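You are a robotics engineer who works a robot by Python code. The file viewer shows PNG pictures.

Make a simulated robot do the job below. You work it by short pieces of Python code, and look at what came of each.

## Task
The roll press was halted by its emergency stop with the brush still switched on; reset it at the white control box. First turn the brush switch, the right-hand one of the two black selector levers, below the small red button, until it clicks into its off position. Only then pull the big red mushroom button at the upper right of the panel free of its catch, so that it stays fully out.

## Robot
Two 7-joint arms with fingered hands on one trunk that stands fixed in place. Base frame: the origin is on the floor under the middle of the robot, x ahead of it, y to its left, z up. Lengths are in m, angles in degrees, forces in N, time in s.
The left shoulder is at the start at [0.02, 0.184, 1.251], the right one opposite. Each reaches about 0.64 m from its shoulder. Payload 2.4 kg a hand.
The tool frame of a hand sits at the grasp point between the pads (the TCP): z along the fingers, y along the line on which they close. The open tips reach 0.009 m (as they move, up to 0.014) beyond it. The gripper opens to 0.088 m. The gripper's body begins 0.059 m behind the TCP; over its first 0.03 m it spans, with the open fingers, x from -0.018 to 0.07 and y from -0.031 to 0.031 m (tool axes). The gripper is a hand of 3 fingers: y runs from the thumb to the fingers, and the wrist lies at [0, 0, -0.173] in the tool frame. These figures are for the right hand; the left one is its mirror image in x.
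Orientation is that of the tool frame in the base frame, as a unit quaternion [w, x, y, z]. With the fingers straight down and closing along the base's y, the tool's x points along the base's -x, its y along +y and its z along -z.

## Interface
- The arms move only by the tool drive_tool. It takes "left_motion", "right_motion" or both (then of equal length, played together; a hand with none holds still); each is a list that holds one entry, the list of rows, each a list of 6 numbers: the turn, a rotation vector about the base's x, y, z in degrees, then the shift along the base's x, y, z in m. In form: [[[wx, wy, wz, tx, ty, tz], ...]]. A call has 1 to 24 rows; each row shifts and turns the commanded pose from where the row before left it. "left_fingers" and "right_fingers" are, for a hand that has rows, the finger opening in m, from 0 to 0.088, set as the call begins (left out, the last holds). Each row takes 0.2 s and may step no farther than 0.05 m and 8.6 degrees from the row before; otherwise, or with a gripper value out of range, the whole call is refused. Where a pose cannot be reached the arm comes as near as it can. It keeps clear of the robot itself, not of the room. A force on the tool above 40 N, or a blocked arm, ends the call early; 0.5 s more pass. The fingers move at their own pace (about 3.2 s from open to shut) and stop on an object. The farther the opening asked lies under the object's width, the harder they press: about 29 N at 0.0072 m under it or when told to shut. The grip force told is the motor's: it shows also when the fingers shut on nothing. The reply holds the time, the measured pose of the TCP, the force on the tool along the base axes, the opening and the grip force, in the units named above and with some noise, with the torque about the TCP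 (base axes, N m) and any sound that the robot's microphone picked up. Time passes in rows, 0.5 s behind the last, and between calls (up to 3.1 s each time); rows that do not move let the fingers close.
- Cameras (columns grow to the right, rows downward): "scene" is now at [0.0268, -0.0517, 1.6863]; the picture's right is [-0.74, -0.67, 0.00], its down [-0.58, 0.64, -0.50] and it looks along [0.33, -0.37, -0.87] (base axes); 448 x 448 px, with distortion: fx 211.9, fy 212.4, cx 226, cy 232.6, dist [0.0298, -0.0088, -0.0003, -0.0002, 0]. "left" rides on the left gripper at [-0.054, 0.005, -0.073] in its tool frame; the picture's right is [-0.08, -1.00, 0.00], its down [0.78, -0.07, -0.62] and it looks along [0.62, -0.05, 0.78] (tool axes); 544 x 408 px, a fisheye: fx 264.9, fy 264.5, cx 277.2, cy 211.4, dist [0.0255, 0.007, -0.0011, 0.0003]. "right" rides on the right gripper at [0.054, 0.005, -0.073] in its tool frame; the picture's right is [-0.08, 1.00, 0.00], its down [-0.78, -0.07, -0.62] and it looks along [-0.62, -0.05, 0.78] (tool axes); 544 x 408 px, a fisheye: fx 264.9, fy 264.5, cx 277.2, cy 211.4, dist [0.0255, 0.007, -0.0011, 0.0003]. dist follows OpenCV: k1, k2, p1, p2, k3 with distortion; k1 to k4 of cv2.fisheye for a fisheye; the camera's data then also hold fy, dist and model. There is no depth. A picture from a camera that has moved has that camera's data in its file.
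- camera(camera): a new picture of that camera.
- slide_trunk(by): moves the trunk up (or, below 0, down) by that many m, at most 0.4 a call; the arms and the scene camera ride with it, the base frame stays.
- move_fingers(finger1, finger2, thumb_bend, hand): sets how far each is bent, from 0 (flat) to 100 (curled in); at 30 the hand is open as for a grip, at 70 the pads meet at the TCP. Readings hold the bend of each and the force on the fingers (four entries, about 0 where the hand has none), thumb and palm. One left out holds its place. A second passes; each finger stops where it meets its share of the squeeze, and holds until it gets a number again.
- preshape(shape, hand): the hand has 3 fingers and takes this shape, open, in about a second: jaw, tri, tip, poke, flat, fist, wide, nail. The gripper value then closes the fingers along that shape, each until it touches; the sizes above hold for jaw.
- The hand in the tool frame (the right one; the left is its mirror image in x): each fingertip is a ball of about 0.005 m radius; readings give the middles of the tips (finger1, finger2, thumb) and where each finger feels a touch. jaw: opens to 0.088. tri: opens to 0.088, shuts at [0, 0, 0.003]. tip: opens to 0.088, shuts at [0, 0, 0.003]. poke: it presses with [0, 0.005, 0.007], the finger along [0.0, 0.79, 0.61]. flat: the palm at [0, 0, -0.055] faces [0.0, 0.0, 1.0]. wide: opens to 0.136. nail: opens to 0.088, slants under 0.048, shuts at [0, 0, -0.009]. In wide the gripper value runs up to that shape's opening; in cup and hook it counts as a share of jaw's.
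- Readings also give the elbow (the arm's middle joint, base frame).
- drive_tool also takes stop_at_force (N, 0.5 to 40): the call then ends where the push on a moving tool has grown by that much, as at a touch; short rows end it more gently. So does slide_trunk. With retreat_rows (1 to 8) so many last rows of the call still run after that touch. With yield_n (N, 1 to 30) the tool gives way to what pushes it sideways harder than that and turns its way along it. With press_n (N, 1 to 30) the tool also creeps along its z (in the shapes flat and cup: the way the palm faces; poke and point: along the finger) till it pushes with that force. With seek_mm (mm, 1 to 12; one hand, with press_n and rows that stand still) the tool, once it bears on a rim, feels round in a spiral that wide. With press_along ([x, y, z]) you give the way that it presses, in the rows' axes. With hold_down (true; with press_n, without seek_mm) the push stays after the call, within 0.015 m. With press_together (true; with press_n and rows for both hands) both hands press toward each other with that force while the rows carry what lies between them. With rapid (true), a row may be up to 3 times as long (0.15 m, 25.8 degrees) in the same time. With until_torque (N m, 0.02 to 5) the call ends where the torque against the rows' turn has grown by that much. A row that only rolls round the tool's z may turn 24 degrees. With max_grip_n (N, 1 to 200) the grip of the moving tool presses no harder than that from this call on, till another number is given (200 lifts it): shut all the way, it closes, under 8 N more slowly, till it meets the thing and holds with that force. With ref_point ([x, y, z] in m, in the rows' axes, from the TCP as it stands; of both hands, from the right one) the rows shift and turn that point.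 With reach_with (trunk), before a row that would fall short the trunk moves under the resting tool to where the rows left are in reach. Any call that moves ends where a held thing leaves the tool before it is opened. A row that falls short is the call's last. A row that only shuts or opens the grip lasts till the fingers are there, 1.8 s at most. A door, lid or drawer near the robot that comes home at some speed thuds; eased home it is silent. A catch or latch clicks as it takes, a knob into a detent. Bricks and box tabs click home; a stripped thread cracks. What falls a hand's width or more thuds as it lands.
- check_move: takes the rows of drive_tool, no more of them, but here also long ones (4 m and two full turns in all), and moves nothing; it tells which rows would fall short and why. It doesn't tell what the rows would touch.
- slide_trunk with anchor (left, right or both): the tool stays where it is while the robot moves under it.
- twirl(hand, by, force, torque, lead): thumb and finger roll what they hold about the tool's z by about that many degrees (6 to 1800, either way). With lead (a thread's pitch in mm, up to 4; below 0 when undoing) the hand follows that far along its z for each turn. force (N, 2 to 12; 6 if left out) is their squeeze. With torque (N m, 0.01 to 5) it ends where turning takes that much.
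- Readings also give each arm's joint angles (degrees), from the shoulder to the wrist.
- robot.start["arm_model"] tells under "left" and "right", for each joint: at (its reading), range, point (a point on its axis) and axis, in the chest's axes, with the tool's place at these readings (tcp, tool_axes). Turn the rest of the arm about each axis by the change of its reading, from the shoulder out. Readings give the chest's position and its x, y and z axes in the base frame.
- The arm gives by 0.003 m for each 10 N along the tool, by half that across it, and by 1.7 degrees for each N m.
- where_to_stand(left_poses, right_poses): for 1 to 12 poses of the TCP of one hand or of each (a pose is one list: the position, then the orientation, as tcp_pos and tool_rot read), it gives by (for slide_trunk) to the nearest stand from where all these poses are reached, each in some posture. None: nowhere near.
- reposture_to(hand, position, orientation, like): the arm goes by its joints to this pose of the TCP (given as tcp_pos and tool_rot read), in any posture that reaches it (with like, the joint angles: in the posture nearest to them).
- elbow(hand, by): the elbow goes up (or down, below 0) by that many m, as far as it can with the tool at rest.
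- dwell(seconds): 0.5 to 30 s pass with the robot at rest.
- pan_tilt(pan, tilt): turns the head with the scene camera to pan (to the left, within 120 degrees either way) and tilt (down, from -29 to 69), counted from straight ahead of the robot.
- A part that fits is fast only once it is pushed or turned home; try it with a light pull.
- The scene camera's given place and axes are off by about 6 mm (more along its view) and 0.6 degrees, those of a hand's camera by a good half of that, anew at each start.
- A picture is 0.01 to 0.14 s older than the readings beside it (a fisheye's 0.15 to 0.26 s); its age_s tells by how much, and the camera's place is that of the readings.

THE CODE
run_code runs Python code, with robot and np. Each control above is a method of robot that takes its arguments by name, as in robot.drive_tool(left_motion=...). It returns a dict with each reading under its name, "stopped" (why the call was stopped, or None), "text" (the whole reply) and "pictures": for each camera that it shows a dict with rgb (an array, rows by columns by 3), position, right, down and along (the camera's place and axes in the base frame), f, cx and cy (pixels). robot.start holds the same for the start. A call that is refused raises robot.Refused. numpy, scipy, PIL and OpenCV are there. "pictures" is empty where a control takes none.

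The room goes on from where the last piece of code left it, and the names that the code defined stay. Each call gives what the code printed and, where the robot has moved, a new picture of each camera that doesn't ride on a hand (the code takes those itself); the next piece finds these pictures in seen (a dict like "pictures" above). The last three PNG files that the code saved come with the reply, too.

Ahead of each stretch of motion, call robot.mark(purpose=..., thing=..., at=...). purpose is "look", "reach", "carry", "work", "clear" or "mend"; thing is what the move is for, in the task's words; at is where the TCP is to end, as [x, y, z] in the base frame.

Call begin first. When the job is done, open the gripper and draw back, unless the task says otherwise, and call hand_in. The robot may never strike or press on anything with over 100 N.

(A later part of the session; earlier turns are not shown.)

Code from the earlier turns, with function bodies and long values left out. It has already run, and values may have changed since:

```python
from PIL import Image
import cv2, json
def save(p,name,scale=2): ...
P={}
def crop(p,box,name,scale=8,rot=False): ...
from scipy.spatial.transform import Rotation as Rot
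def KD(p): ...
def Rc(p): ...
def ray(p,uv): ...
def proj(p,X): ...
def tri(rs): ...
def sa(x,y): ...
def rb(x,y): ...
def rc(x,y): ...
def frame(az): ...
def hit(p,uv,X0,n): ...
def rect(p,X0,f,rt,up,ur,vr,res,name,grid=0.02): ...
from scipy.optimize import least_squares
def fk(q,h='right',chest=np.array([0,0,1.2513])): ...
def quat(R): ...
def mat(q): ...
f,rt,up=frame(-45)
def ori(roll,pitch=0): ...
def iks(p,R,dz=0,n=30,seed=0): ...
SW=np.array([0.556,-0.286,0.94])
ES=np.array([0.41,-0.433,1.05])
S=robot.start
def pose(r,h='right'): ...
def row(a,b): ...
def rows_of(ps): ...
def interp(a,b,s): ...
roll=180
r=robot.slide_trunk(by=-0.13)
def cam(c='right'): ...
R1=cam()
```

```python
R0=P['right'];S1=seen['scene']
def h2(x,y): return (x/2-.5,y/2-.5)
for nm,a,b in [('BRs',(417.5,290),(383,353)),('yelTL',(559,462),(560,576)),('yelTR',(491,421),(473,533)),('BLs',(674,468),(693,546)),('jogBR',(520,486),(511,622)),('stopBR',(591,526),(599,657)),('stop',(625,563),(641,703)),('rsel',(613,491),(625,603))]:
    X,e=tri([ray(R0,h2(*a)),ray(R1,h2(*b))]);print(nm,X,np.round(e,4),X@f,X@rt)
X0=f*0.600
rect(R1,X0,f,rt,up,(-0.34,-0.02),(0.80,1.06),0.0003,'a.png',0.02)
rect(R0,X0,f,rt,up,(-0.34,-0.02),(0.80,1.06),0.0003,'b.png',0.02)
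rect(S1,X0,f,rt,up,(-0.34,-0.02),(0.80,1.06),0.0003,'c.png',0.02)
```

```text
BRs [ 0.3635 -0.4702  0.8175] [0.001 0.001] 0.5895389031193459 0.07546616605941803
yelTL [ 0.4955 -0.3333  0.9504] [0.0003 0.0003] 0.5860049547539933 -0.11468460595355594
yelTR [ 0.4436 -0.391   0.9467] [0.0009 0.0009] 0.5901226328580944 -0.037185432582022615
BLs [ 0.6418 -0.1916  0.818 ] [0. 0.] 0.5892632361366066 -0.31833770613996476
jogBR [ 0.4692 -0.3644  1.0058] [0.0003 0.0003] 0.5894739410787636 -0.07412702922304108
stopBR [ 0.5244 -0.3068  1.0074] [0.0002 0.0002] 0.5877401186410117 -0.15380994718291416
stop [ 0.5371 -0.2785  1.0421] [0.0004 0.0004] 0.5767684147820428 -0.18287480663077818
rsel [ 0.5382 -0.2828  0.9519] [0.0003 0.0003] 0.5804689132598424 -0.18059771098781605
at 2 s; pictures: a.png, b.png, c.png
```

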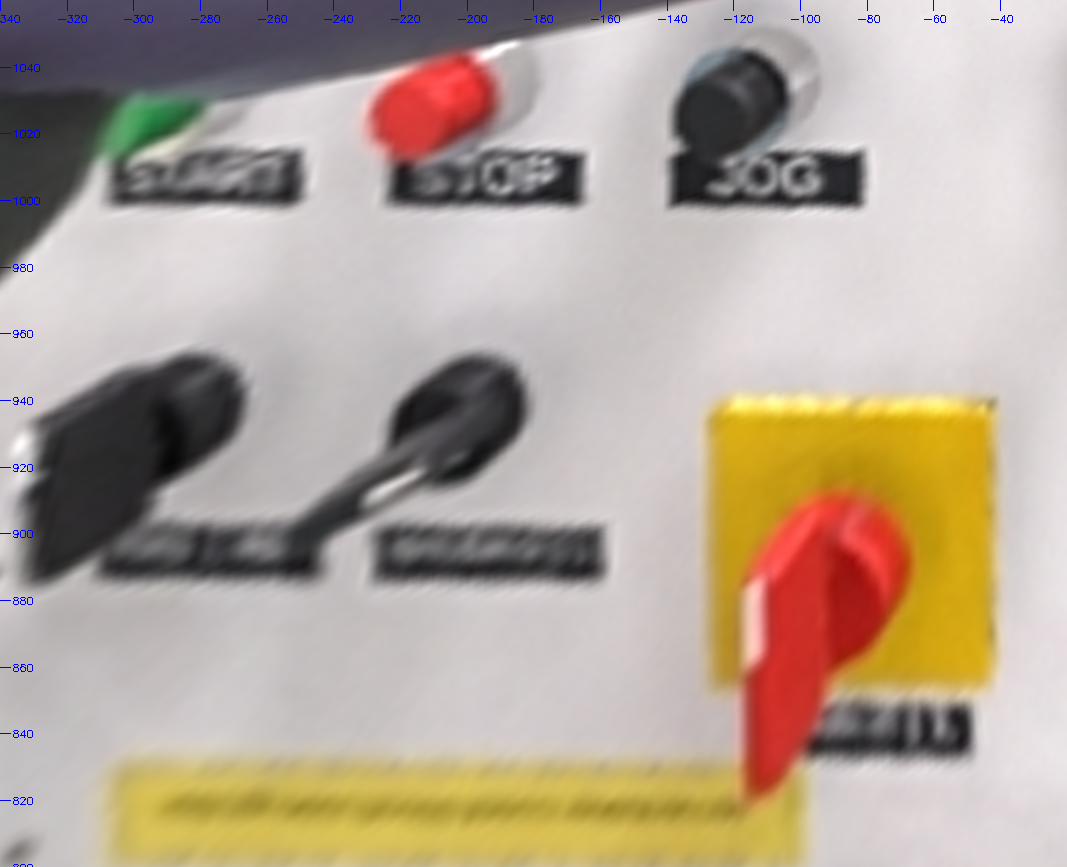

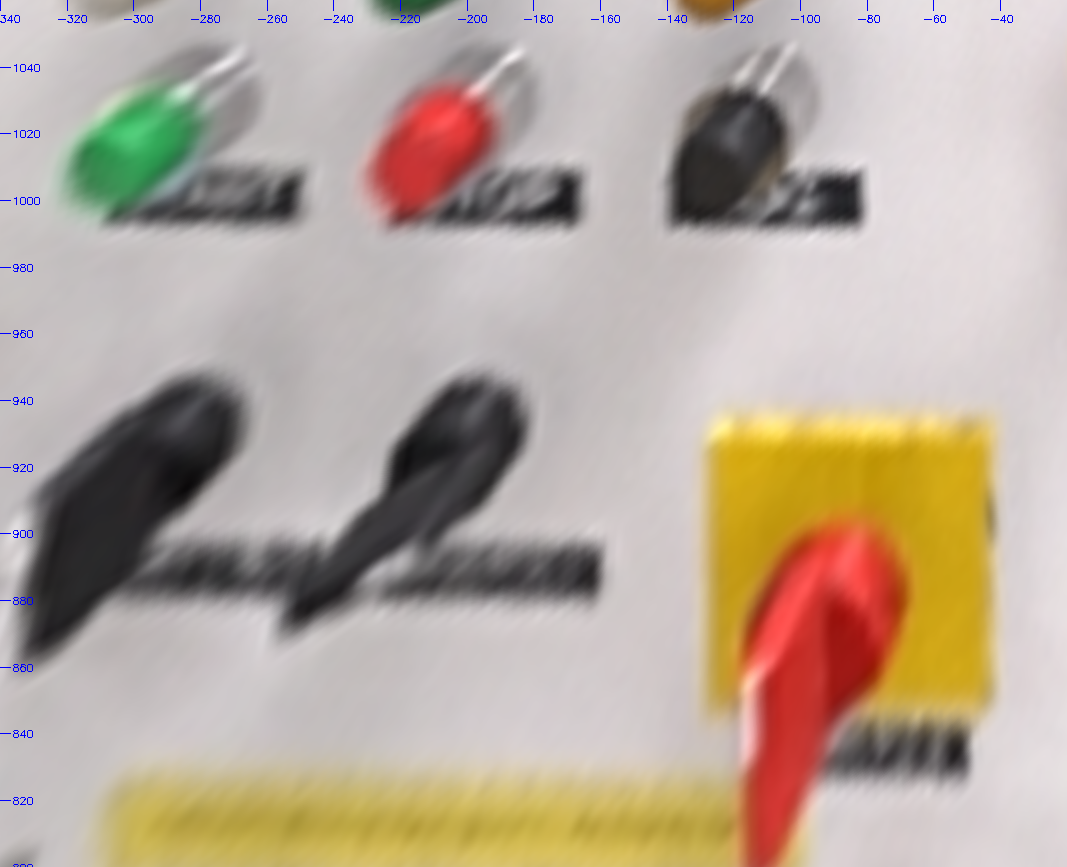

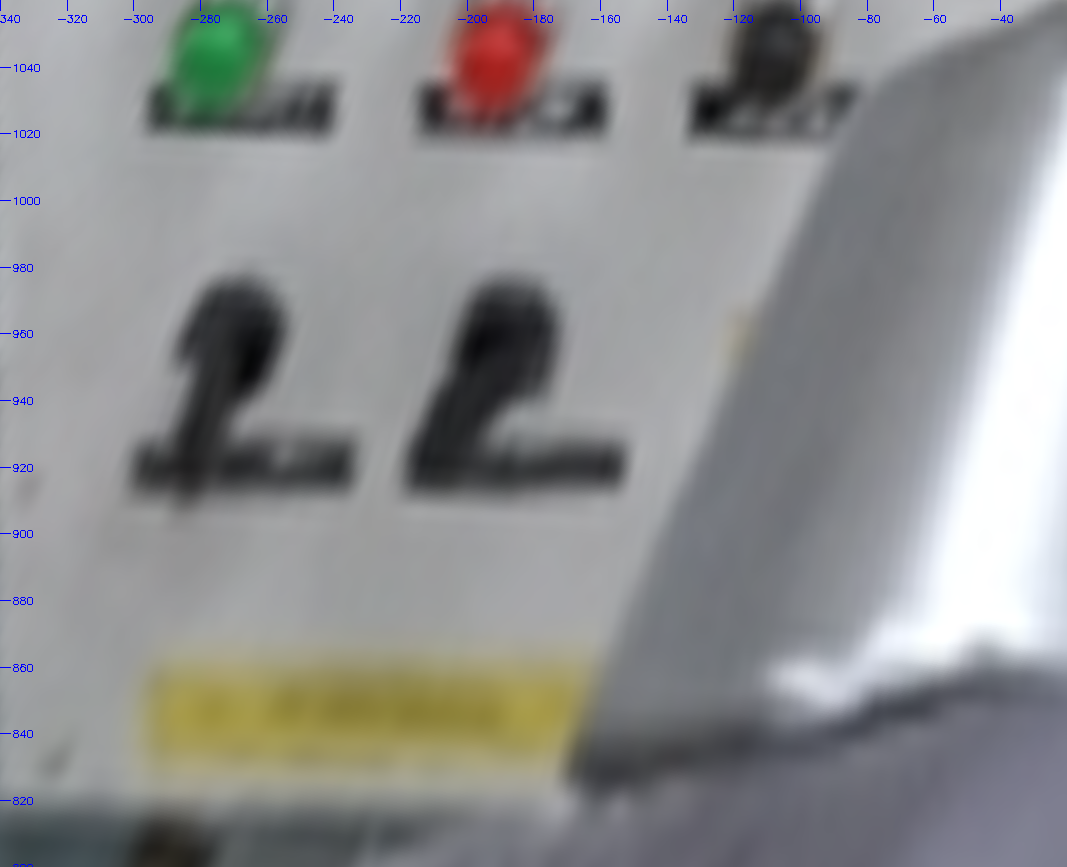

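```python
def W(a,u,z): return f*a+rt*u+up*z
def ease(n):
    w=np.minimum(np.minimum(np.arange(1,n+1),np.arange(n,0,-1)),3).astype(float);return np.r_[0,np.cumsum(w)/w.sum()]
a=pose(r);b=(W(0.489,-0.184,0.949),ori(225))
al=pose(r,'left');bl=(al[0]+np.array([-0.01,0.11,0]),al[1])
ss=ease(17)
rr=rows_of([interp(a,b,s) for s in ss]);ll=rows_of([interp(al,bl,s) for s in np.r_[ease(9),np.ones(8)]])
t=robot.check_move(right_motion=[rr],left_motion=[ll])['text'];print(t)
def show(r):
    p,R=pose(r);print('stopped',r['stopped'],'fuz',p@f,p@rt,p[2],'rot vs180',np.degrees(Rot.from_matrix(R@ori(180).T).as_rotvec())@np.array([f,rt,up]).T)
    print('\n'.join(l for l in r['text'].split('\n') if not l.startswith(('left','chest a','head','trunk'))))
if 'short' not in t:
    robot.mark(purpose='reach',thing='brush switch',at=[float(v) for v in b[0]])
    r=robot.drive_tool(right_motion=[rr],left_motion=[ll],right_fingers=0.04);show(r)
    R2=cam();save(R2,'right.png')
```

```text
every row is in reach
left fingertips at the last pose, as now bent (base frame): [[0.27, 0.118, 1.058], [0.254, 0.117, 1.058], [0.263, 0.019, 1.058]]
right fingertips at the last pose, as now bent (base frame): [[0.507, -0.191, 0.978], [0.499, -0.199, 0.989], [0.453, -0.244, 0.914]]
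stopped None fuz 0.48924718190297223 -0.18207999615553594 0.9484 rot vs180 [45.     -0.0082 -0.0034]
clock: 5.9
right_tcp_pos: [0.4747, -0.2172, 0.9484]
right_tool_rot: [0.707, 0.5, 0.5, 0.0]
right_force: [0.9, -0.1, 0.1]
right_torque: [0.03, 0.0, 0.02]
right_width: 0.0401
right_gripper_force: 0.1
right_shape: jaw
right_bend: [52.0, 52.0, 52.0]
right_finger forces: [0.0, 0.0, 0.0, 0.1, 0.0, 0.0]
right_fingertips: [[0.0075, 0.0258, 0.0042], [-0.0084, 0.0265, 0.0046], [0.0003, -0.0259, 0.0036]]
right_joint angles: [102.2, -15.9, 1.8, 80.2, 63.2, 78.5, -63.4]
right_elbow: [0.2481, -0.1177, 1.1452]
right joints allow a turn about the tool's z of: [310.0, -110.0]
chest position: [0.0001, -0.0008, 1.121]
at 6 s; pictures: scene, right.png
```

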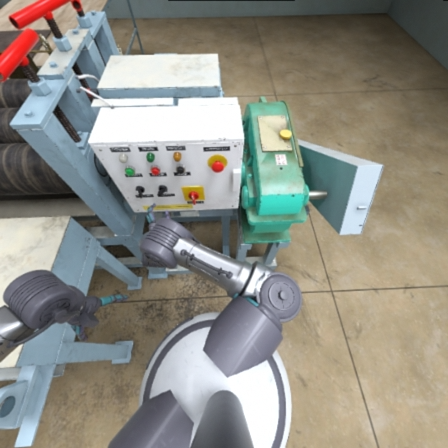

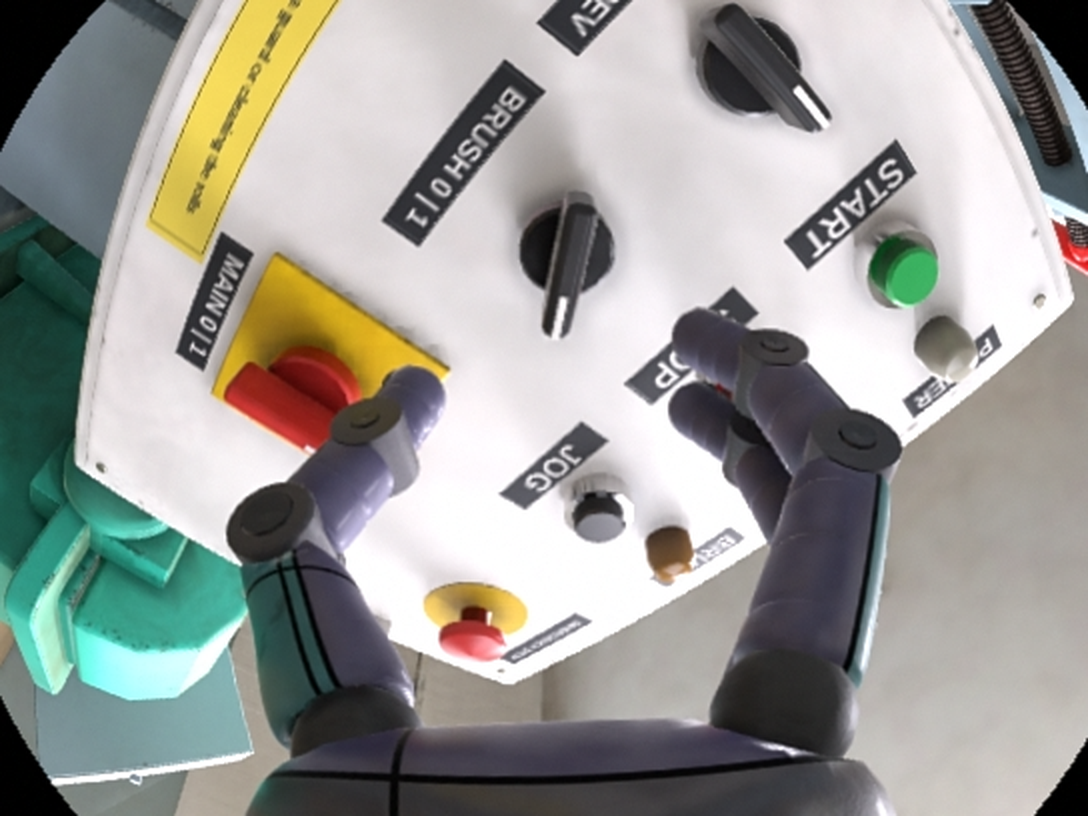

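```python
S2=seen['scene']
rect(R2,f*0.589,f,rt,up,(-0.34,0.10),(0.80,1.14),0.0004,'a.png',0.02)
crop(R2,(240,85,330,180),'b.png',10)
crop(R1,(285,260,365,340),'c.png',12)
```

```text
at 6 s; pictures: a.png, b.png, c.png
```

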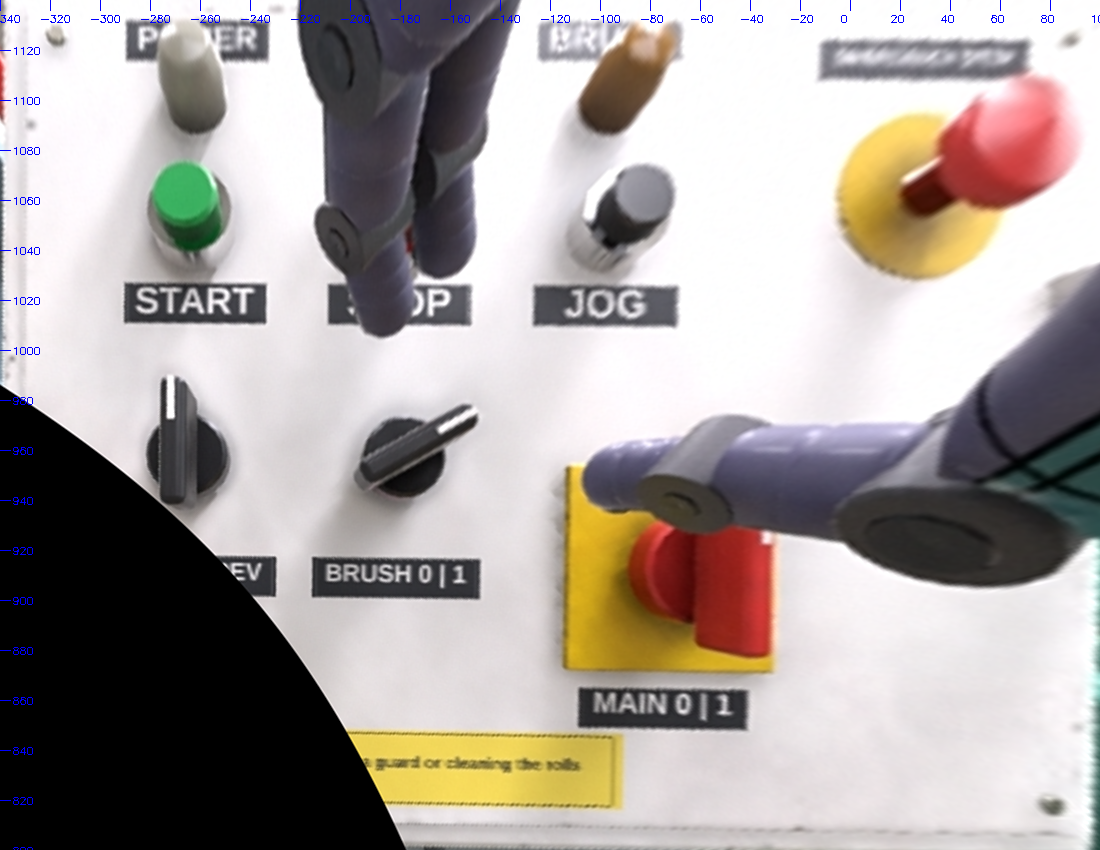

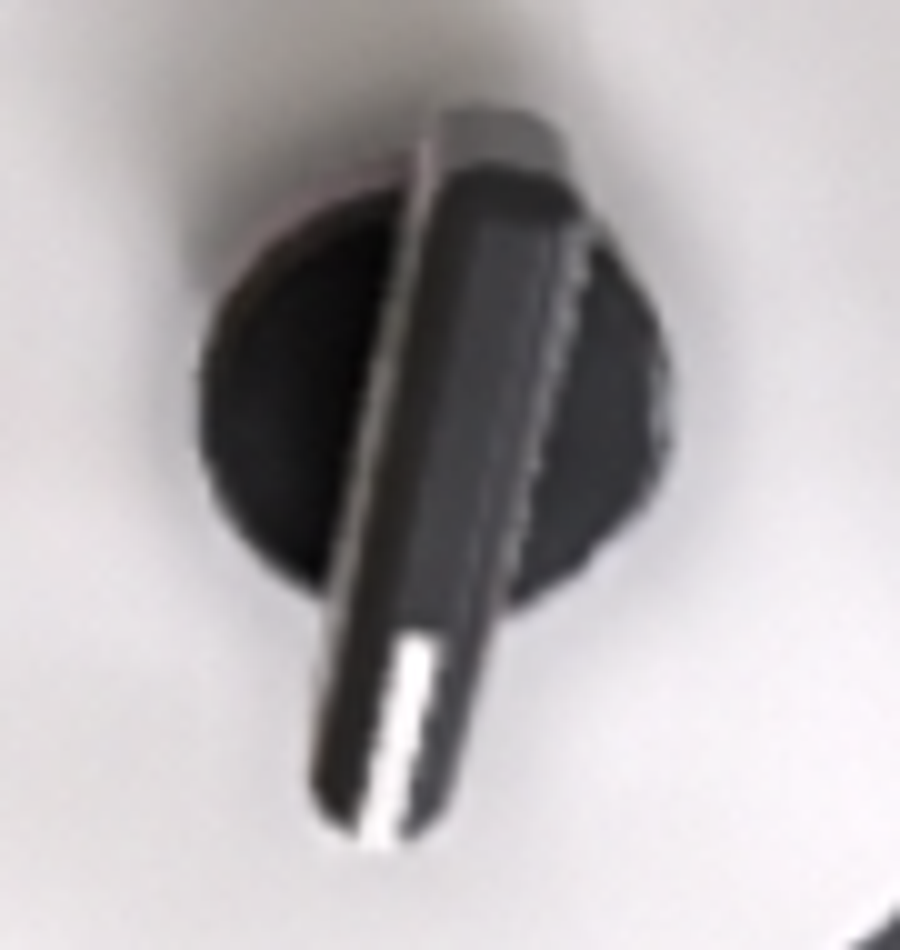

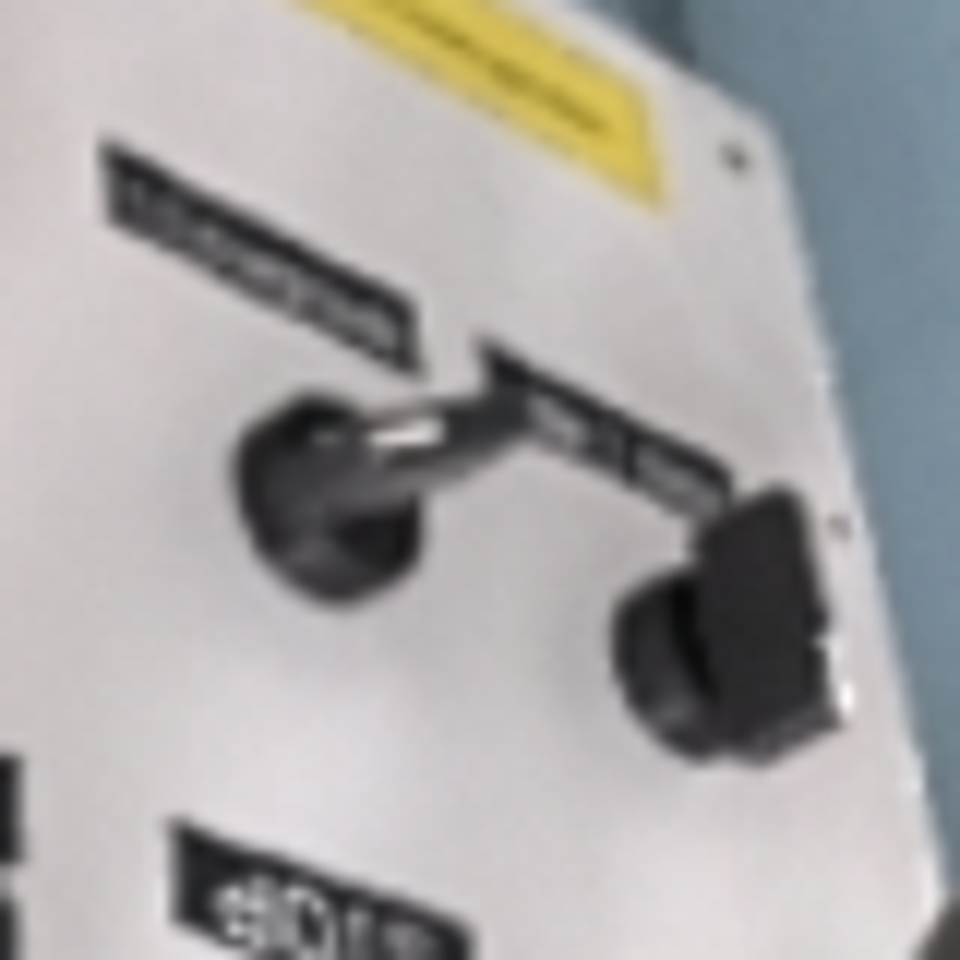

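```python
feats={'brushlab':(-0.1815,0.9095,0.042,0.014),'joglab':(-0.098,1.018,0.036,0.012),'screwBR':(0.0805,0.818,0.010,0.010),'yelTL':(-0.113,0.953,0.008,0.008),'yelBL':(-0.113,0.872,0.008,0.008)}
ims=[rect(p,f*0.589,f,rt,up,(-0.34,0.10),(0.80,1.14),0.0004,n,0.02) for p,n in ((R0,'a.png'),(R1,'b.png'),(S2,'c.png'))]
```

```text
at 6 s; pictures: a.png, b.png, c.png
```

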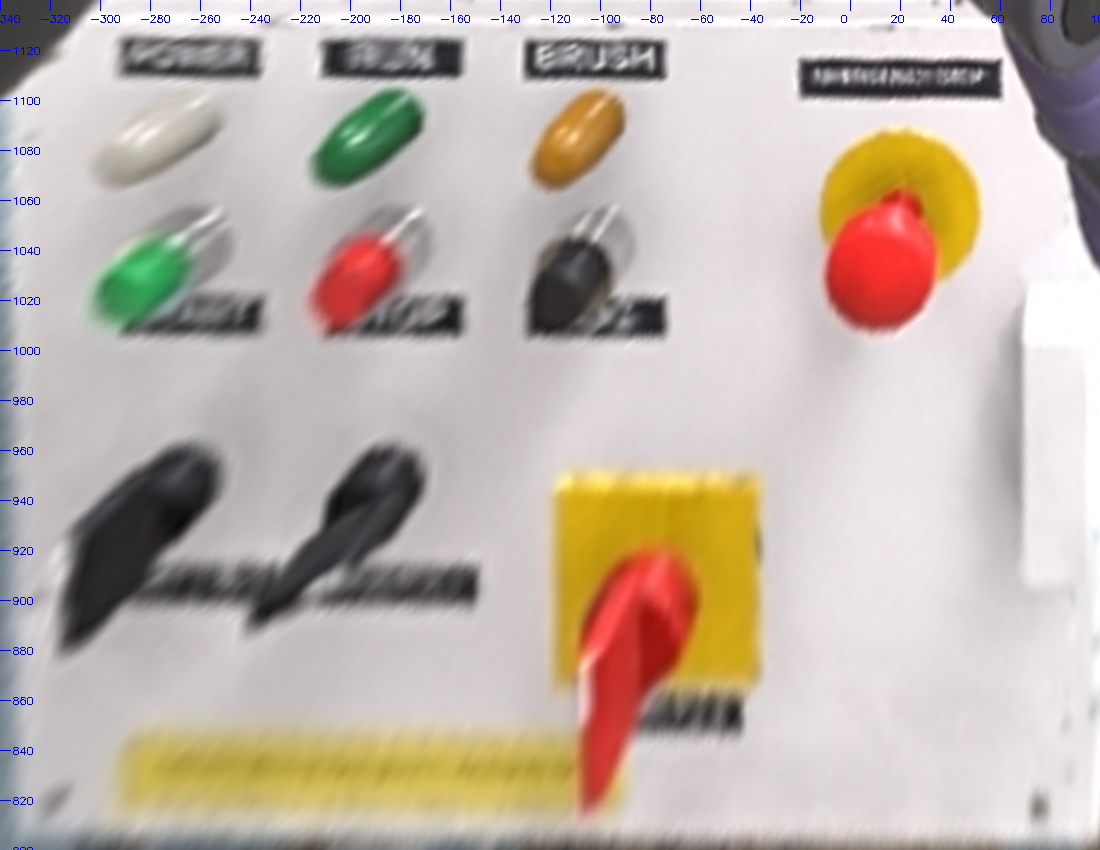

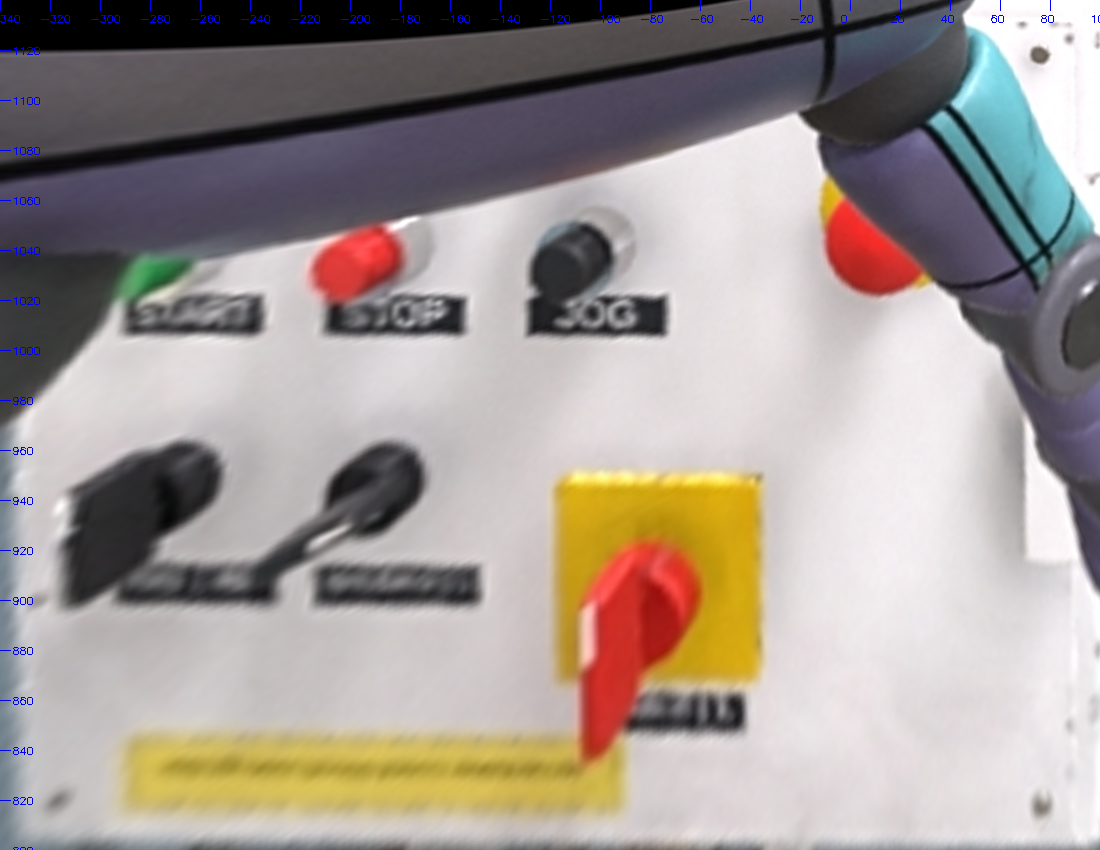

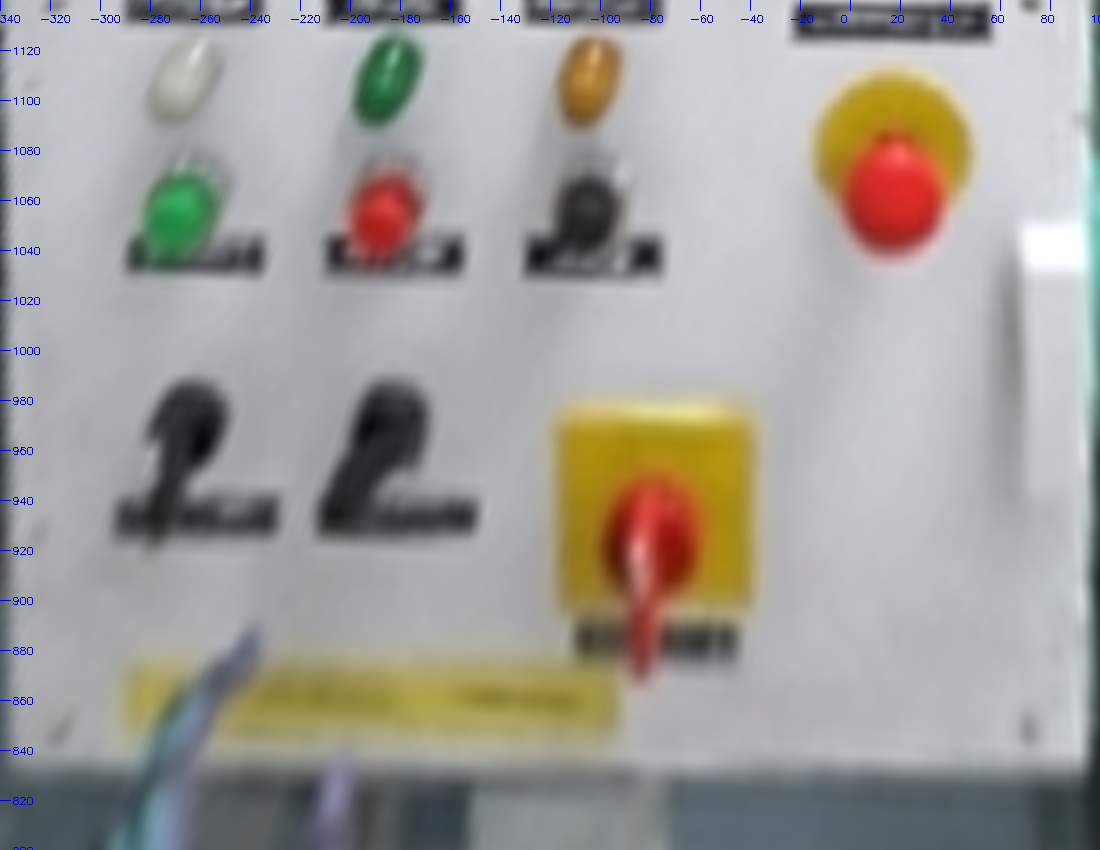

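```python
def px(p,x,y): return proj(p,W(0.589,-0.34+x*0.0004,1.14-y*0.0004))[0]
V=[R0,R1,R2]
obs={ # on-plane
'brushBR':{0:(478,604),1:(481,605),2:(480,599)},'brushTR':{0:(478,565),1:(481,565),2:(480,559)},'brushBL':{1:(315,603),2:(312,597)},
'jogBR':{0:(667,337),1:(667,336),2:(678,326)},'jogTR':{0:(667,297),1:(667,296),2:(678,286)},'jogBL':{0:(527,337),1:(528,335),2:(533,325)},
'stopBR':{0:(464,335),1:(466,335),2:(471,324)},'startBR':{0:(264,333),1:(264,334),2:(266,323)},'startBL':{1:(123,333),2:(124,322)},
'screwBR':{0:(1039,806),1:(1042,804),2:(1051,805)},'mainBR':{0:(743,733),1:(745,730),2:(748,730)},
'emBL':{0:(800,97),2:(819,78)},'emTR':{0:(1001,59),2:(1030,41)},'yel':{0:(900,208),2:(921,196)},'powBL':{0:(120,76),2:(126,59)},'bruBL':{0:(525,79),2:(538,59)}}
O={k:{i:px(V[i],*xy) for i,xy in d.items()} for k,d in obs.items()}
def corr(p,x,e=np.zeros(6)):
    q=dict(p);R=Rc(p);q['position']=p['position']+R@x[:3]+e[:3];R=Rot.from_rotvec(e[3:]).as_matrix()@R@Rot.from_rotvec(x[3:6]).as_matrix();q['right'],q['down'],q['along']=R.T;return q
def ba(V,O):
    ks=list(O);n=len(V)
    def res(x):
        E=x[9:9+6*n].reshape(n,6);C=[corr(p,x[:6],e) for p,e in zip(V,E)];out=[x[:3]/0.0025,x[3:6]/np.radians(0.35),[x[7]/0.02,x[8]/0.002],(E[:,:3]/0.0005).ravel(),(E[:,3:]/np.radians(0.08)).ravel()]
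        for j,k in enumerate(ks):
            u,z=x[9+6*n+2*j:9+6*n+2*j+2];X=W(x[6]+x[7]*(u+0.18)+x[8]*(z-0.95),u,z)
            for i,uv in O[k].items(): out.append((proj(C[i],X)[0]-uv)/0.4)
        return np.concatenate(out)
    x0=[0]*6+[0.589,0,0]+[0]*(6*n)
    for k in ks:
        i=max(O[k]);X=hit(V[i],O[k][i],f*0.589,f);x0+=[X@rt,X[2]]
    s=least_squares(res,np.array(x0,float),x_scale=0.001);cov=np.linalg.inv(s.jac.T@s.jac)
    print('cost',s.cost,'cam',s.x[:3],np.degrees(s.x[3:6]),'plane',s.x[6:9],'sd',np.sqrt(np.diag(cov))[:9])
    return s.x,[corr(p,s.x[:6],e) for p,e in zip(V,s.x[9:9+6*n].reshape(n,6))],{k:s.x[9+6*n+2*j:9+6*n+2*j+2] for j,k in enumerate(ks)}
x,C,pts=ba(V,O);print(pts)
def fuz(X): return np.array([X@f,X@rt,X[2]])
c2=lambda x,y:(240+x/10-.5,85+y/10-.5);c1=lambda x,y:(285+x/12-.5,260+y/12-.5)
for nm,a,b in [('R stripe in',c1(441,428),c2(417,636)),('R stripe out',c1(372,438),c2(380,842)),('L stripe in',c1(826,640),px(R2,171,418)),('L stripe out',c1(846,708),px(R2,171,377))]:
    X,e=tri([ray(C[1],a),ray(C[2],b)]);print(nm,fuz(X),np.round(e,4))
for d in (0,0.005,0.01,0.015):
    print(d,fuz(hit(C[2],c2(433,405),f*(x[6]-d),f)))
```

```text
cost 11.294829104643819 cam [-0.0012  0.0016 -0.0011] [ 0.2734  0.529  -0.2723] plane [ 0.5844  0.0013 -0.0018] sd [0.0022 0.0014 0.0019 0.0027 0.0019 0.0024 0.0017 0.0025 0.0017]
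{'brushBR': array([-0.1491,  0.9006]), 'brushTR': array([-0.1492,  0.9163]), 'brushBL': array([-0.2151,  0.9007]), 'jogBR': array([-0.0733,  1.0083]), 'jogTR': array([-0.0733,  1.024 ]), 'jogBL': array([-0.1295,  1.0082]), 'stopBR': array([-0.1539,  1.0084]), 'startBR': array([-0.2344,  1.0083]), 'startBL': array([-0.2904,  1.0083]), 'screwBR': array([0.0743, 0.8226]), 'mainBR': array([-0.0437,  0.8505]), 'emBL': array([-0.0198,  1.1048]), 'emTR': array([0.06  , 1.1196]), 'yel': array([0.0199, 1.0598]), 'powBL': array([-0.2905,  1.1115]), 'bruBL': array([-0.129 ,  1.1116])}
R stripe in [ 0.5524 -0.1771  0.9565] [0.0002 0.0002]
R stripe out [ 0.5535 -0.1646  0.9634] [0.0006 0.0006]
L stripe in [ 0.5531 -0.2627  0.9604] [0.0004 0.0004]
L stripe out [ 0.5518 -0.2624  0.9729] [0.0003 0.0003]
0 [ 0.5844 -0.1799  0.9558]
0.005 [ 0.5794 -0.1812  0.9546]
0.01 [ 0.5744 -0.1824  0.9533]
0.015 [ 0.5694 -0.1837  0.9521]
at 6 s; pictures: none, as the robot has not moved
```

```python
def go(b,n,**kw):
    global r
    a=pose(r);r=robot.drive_tool(right_motion=[rows_of([interp(a,b,s) for s in ease(n)])],**kw);show(r);return r
G=W(0.559,-0.182,0.9533)
robot.mark(purpose='reach',thing='brush switch',at=[float(v) for v in G])
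go((G,ori(240)),7,right_fingers=0.03)
R3=cam();save(R3,'right.png')
```

```text
stopped None fuz 0.5588264891717286 -0.18335278836167176 0.9547 rot vs180 [60.0007  0.3083  0.0697]
clock: 7.8
right_tcp_pos: [0.5248, -0.2655, 0.9547]
right_tool_rot: [0.703, 0.56, 0.429, 0.092]
right_force: [-0.2, -0.2, -0.4]
right_torque: [0.02, -0.02, 0.01]
right_width: 0.0306
right_gripper_force: 0.0
right_shape: jaw
right_bend: [57.0, 57.0, 56.0]
right_finger forces: [0.1, 0.0, 0.1, 0.1, 0.0, 0.0]
right_fingertips: [[0.0082, 0.0204, 0.0029], [-0.0083, 0.0203, 0.0032], [-0.0001, -0.0209, 0.003]]
right_joint angles: [96.8, -5.1, 2.3, 62.9, 54.7, 70.7, -58.1]
right_elbow: [0.2625, -0.1635, 1.1231]
right joints allow a turn about the tool's z of: [280.0, -120.0]
chest position: [0.0009, 0.0004, 1.1191]
at 8 s; pictures: scene, right.png
```

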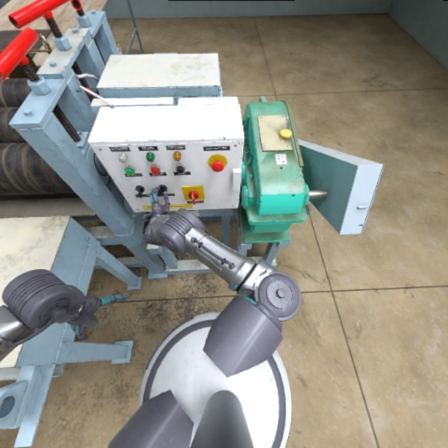

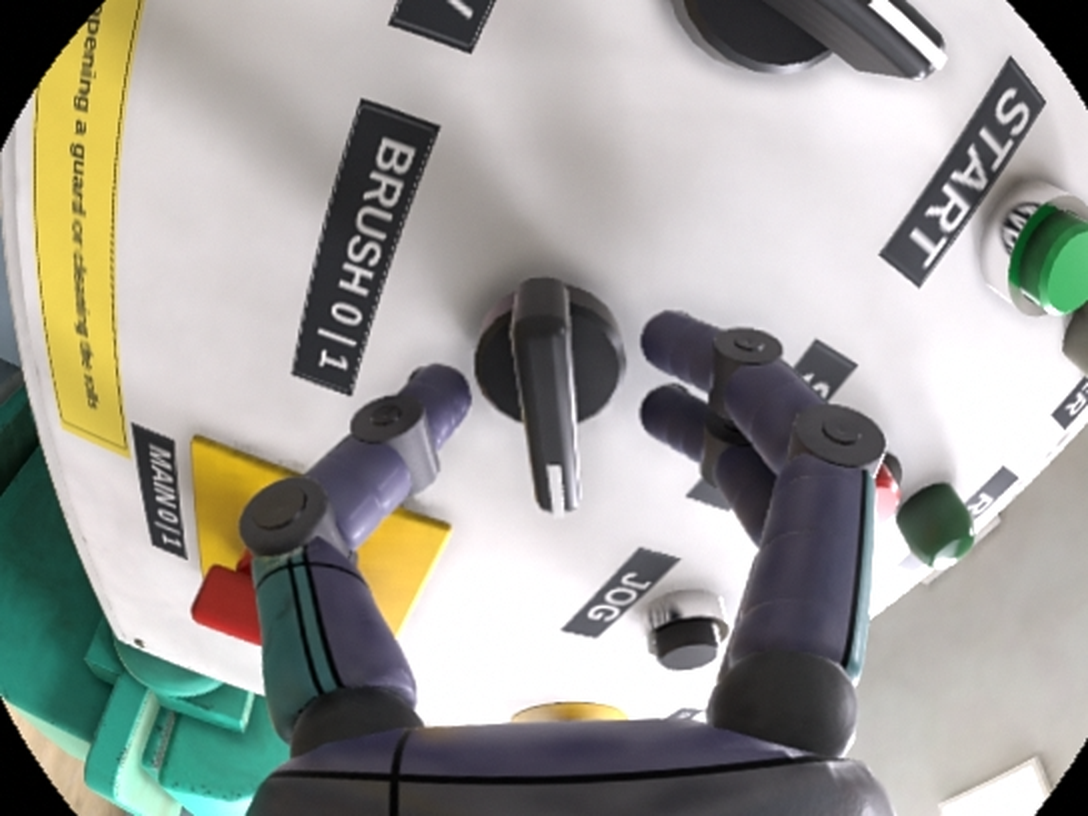

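```python
V=[R0,R1,R2,R3]
for k,xy in {'brushBR':(290,375),'brushTR':(351,395),'brushBL':(360,98),'jogBR':(562,630),'jogTR':(598,638),'jogBL':(640,547),'startBR':(879,254),'startBL':(1011,56)}.items(): O[k][3]=np.array(h2(*xy))
x,C,pts=ba(V,O);print(pts['yel'],pts['brushBR'],pts['brushBL'])
for nm,a,b,c in [('R stripe in',c1(441,428),c2(417,636),h2(554,465)),('R stripe out',c1(372,438),c2(380,842),h2(558,512))]:
    X,e=tri([ray(C[1],a),ray(C[2],b),ray(C[3],c)]);print(nm,fuz(X),np.round(e,4))
for d in (0.005,0.008,0.01,0.012,0.015):
    print(d,fuz(hit(C[2],c2(430,410),f*(x[6]-d),f)),fuz(hit(C[3],h2(549,366),f*(x[6]-d),f)))
p,R=pose(r);print(proj(C[3],p+np.array(r['right_fingertips'])@R.T)*2+1)
```

```text
cost 22.77113835015709 cam [-0.0025  0.0011  0.0002] [ 0.2373  0.4616 -0.1617] plane [ 0.5855  0.0003 -0.0012] sd [0.0018 0.0011 0.0016 0.0027 0.0019 0.0023 0.0014 0.0024 0.0017]
[0.0211 1.0588] [-0.1474  0.8998] [-0.2133  0.9   ]
R stripe in [ 0.5533 -0.1754  0.9559] [0.0003 0.0004 0.0003]
R stripe out [ 0.5546 -0.163   0.9627] [0.0006 0.0006 0.    ]
0.005 [ 0.5805 -0.1792  0.954 ] [ 0.5805 -0.1774  0.9541]
0.008 [ 0.5775 -0.18    0.9532] [ 0.5775 -0.1791  0.9533]
0.01 [ 0.5755 -0.1805  0.9527] [ 0.5755 -0.1803  0.9528]
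0.012 [ 0.5735 -0.181   0.9522] [ 0.5735 -0.1814  0.9523]
0.015 [ 0.5705 -0.1818  0.9514] [ 0.5705 -0.1831  0.9514]
[[683.9552 350.8207]
 [677.6415 426.1598]
 [450.204  406.7567]]
at 8 s; pictures: none, as the robot has not moved
```

```python
G=W(0.5598,-0.1821,0.9532)
robot.mark(purpose='reach',thing='brush switch',at=[float(v) for v in G])
d=G-pose(r)[0]
r=robot.drive_tool(right_motion=[[[0,0,0]+[float(v) for v in d]]+[[0]*6]*4],right_fingers=0.0,max_grip_n=22);show(r)
R4=cam();save(R4,'right.png')
```

```text
stopped None fuz 0.5616549162964747 -0.18193857479929862 0.9517 rot vs180 [59.8871  0.2623  0.1806]
clock: 9.2
right_tcp_pos: [0.5258, -0.2685, 0.9517]
right_tool_rot: [0.703, 0.559, 0.43, 0.092]
right_force: [-0.8, 0.1, -0.6]
right_mean force: [0.05, 0.1, 0.59]
right_torque: [-0.03, 0.03, -0.04]
right_width: 0.0051
right_gripper_force: 15.5
right_shape: jaw
right_bend: [65.0, 65.0, 70.0]
right_finger forces: [0.6, 0.4, 0.0, 0.0, 1.8, 0.0]
right_fingertips: [[0.0081, 0.0104, 0.004], [-0.0076, 0.0114, 0.0047], [-0.0001, -0.0074, 0.0031]]
right_touch: [[0.0071, 0.0063, 0.0037], [-0.0082, 0.0063, 0.004], [-0.0005, -0.003, 0.0024]]
right_joint angles: [96.6, -4.9, 2.1, 63.0, 54.5, 70.6, -57.7]
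right_elbow: [0.2593, -0.162, 1.1248]
right joints allow a turn about the tool's z of: [280.0, -120.0]
chest position: [0.0009, 0.0003, 1.1191]
at 9 s; pictures: scene, right.png
```

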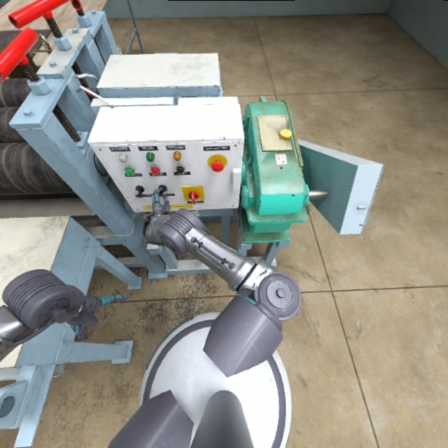

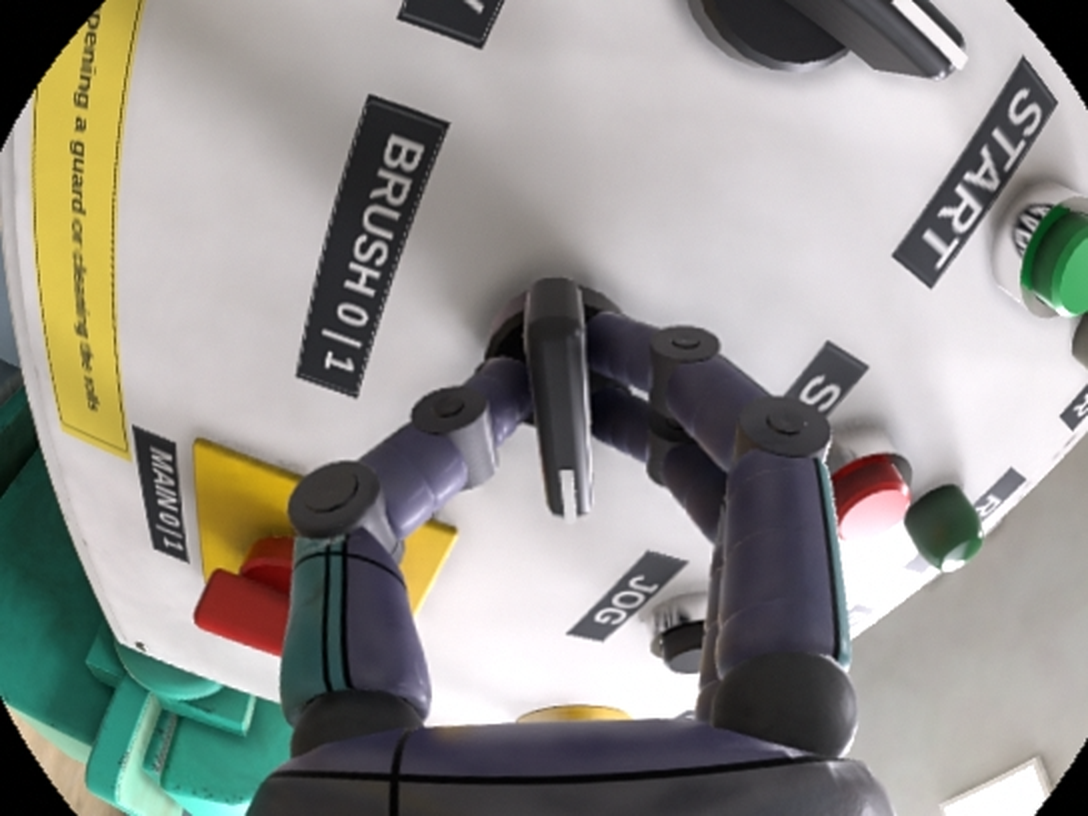

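```python
p,R=pose(r);ref=R@np.array([0,0.0012,0])
robot.mark(purpose='work',thing='brush switch',at=[float(v) for v in G])
steps=[3,5,6,6,6,6,6,6,6,4,3,3];print(sum(steps))
r=robot.drive_tool(right_motion=[[[float(v) for v in -f*s]+[0,0,0] for s in steps]],ref_point=[float(v) for v in ref],until_torque=0.6);show(r)
R5=cam();save(R5,'right.png')
rect(corr(R5,x[:6]),f*0.554,f,rt,up,(-0.30,-0.10),(0.88,1.04),0.00025,'a.png',0.02);
```

```text
60
stopped None fuz 0.561584205618356 -0.18017080784633221 0.9521 rot vs180 [-0.2684  0.1989  0.1031]
clock: 12.0
right_tcp_pos: [0.5245, -0.2697, 0.9521]
right_tool_rot: [0.654, 0.268, 0.653, -0.272]
right_force: [-2.9, -4.0, -0.4]
right_torque: [0.0, -0.02, 0.01]
right_width: 0.0055
right_gripper_force: 21.9
right_shape: jaw
right_bend: [69.0, 69.0, 67.0]
right_finger forces: [10.0, 8.8, 0.0, 0.0, 22.6, 0.1]
right_fingertips: [[0.0072, 0.0067, 0.0033], [-0.0088, 0.0071, 0.0034], [0.0002, -0.0079, 0.0016]]
right_touch: [[0.008, 0.0038, 0.0033], [-0.008, 0.0039, 0.0032], [0.0002, -0.0047, 0.0015]]
right_joint angles: [96.6, -9.9, -6.6, 63.5, 61.6, 65.9, -114.5]
right_elbow: [0.257, -0.1454, 1.1217]
right joints allow a turn about the tool's z of: [340.0, -60.0]
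chest position: [0.0004, -0.001, 1.1196]
heard: click
at 12 s; pictures: scene, right.png, a.png
```

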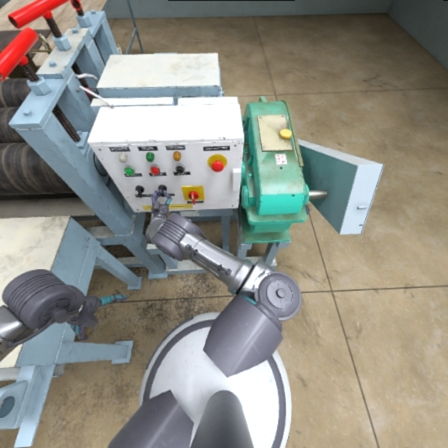

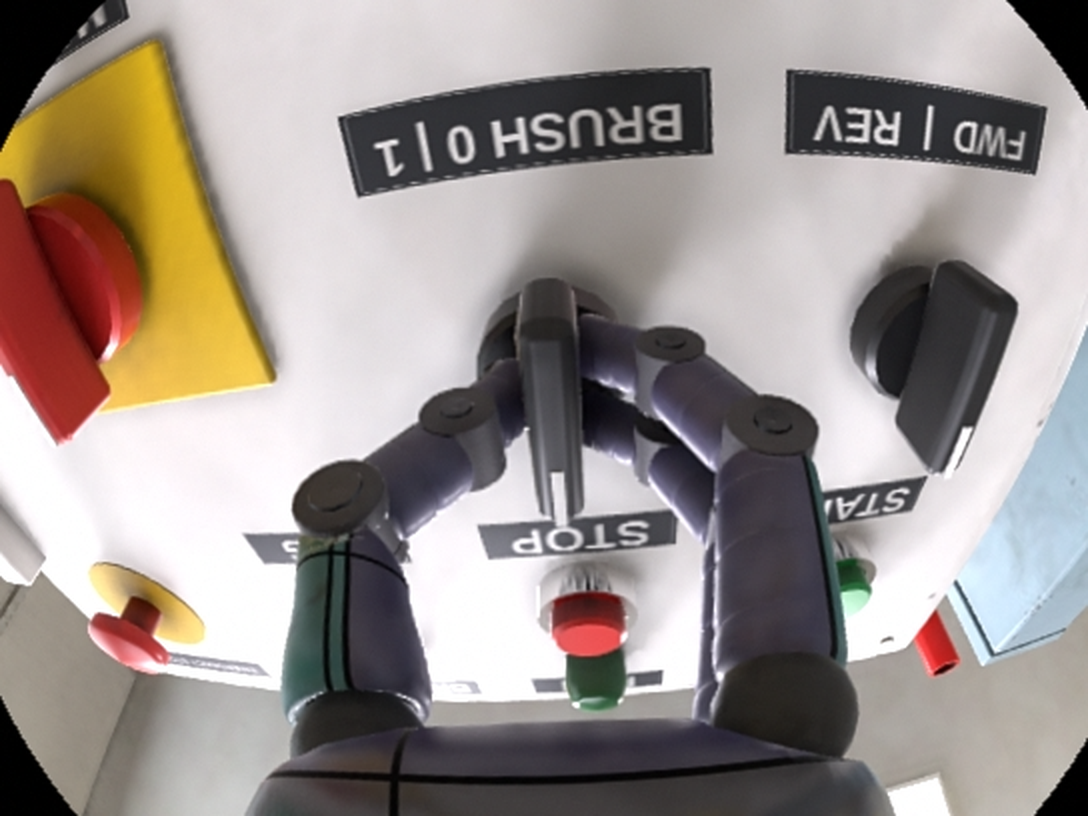

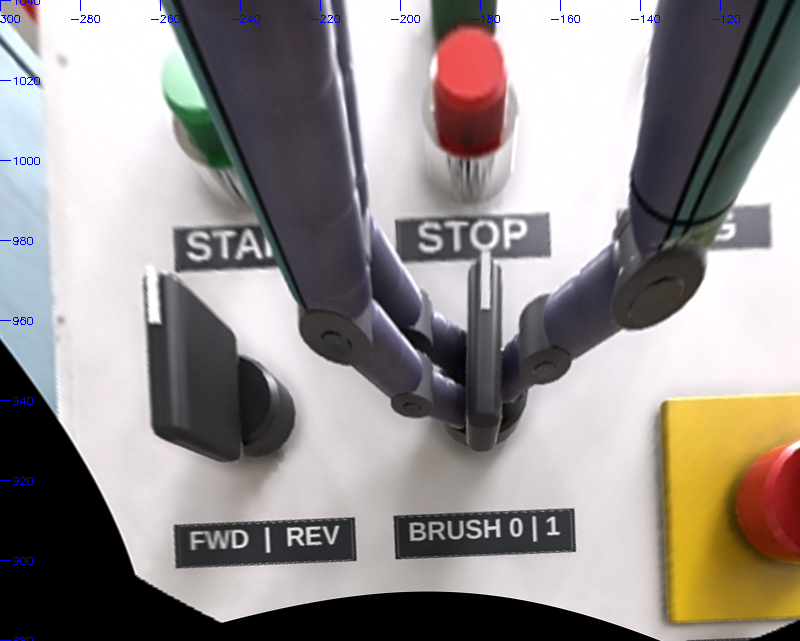

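```python
R6=cam();C6=corr(R6,x[:6])
rect(C6,f*0.554,f,rt,up,(-0.30,-0.10),(0.88,1.04),0.00025,'a.png',0.02);
def circ(a,u,z,rad): return np.array([W(a,u+rad*np.cos(t),z+rad*np.sin(t)) for t in np.linspace(0,2*np.pi,60)])
def over(p,cs,ctr,half=40,scale=7):
    c=proj(p,ctr)[0];x0,y0=int(c[0]-half),int(c[1]-half)
    im=np.array(Image.fromarray(p['rgb']).crop((x0,y0,x0+2*half,y0+2*half)).resize((2*half*scale,)*2,Image.BICUBIC))
    for cc in cs:
        uv=(proj(p,cc)-[x0,y0]+.5)*scale;cv2.polylines(im,[uv.astype(np.int32)],False,(0,0,255),1)
    return im
eu,ez=pts['yel']
cs=[circ(x[6],eu,ez,0.032),circ(x[6]-0.026,eu,ez,0.02)]
Image.fromarray(np.vstack([np.hstack([over(p,cs,W(0.57,eu,ez)) for p in ps]) for ps in ((C[0],C[1]),(C[2],C6))])).save('b.png')
crop(R6,(35,270,115,350),'c.png',11)
```

```text
at 12 s; pictures: a.png, b.png, c.png
```

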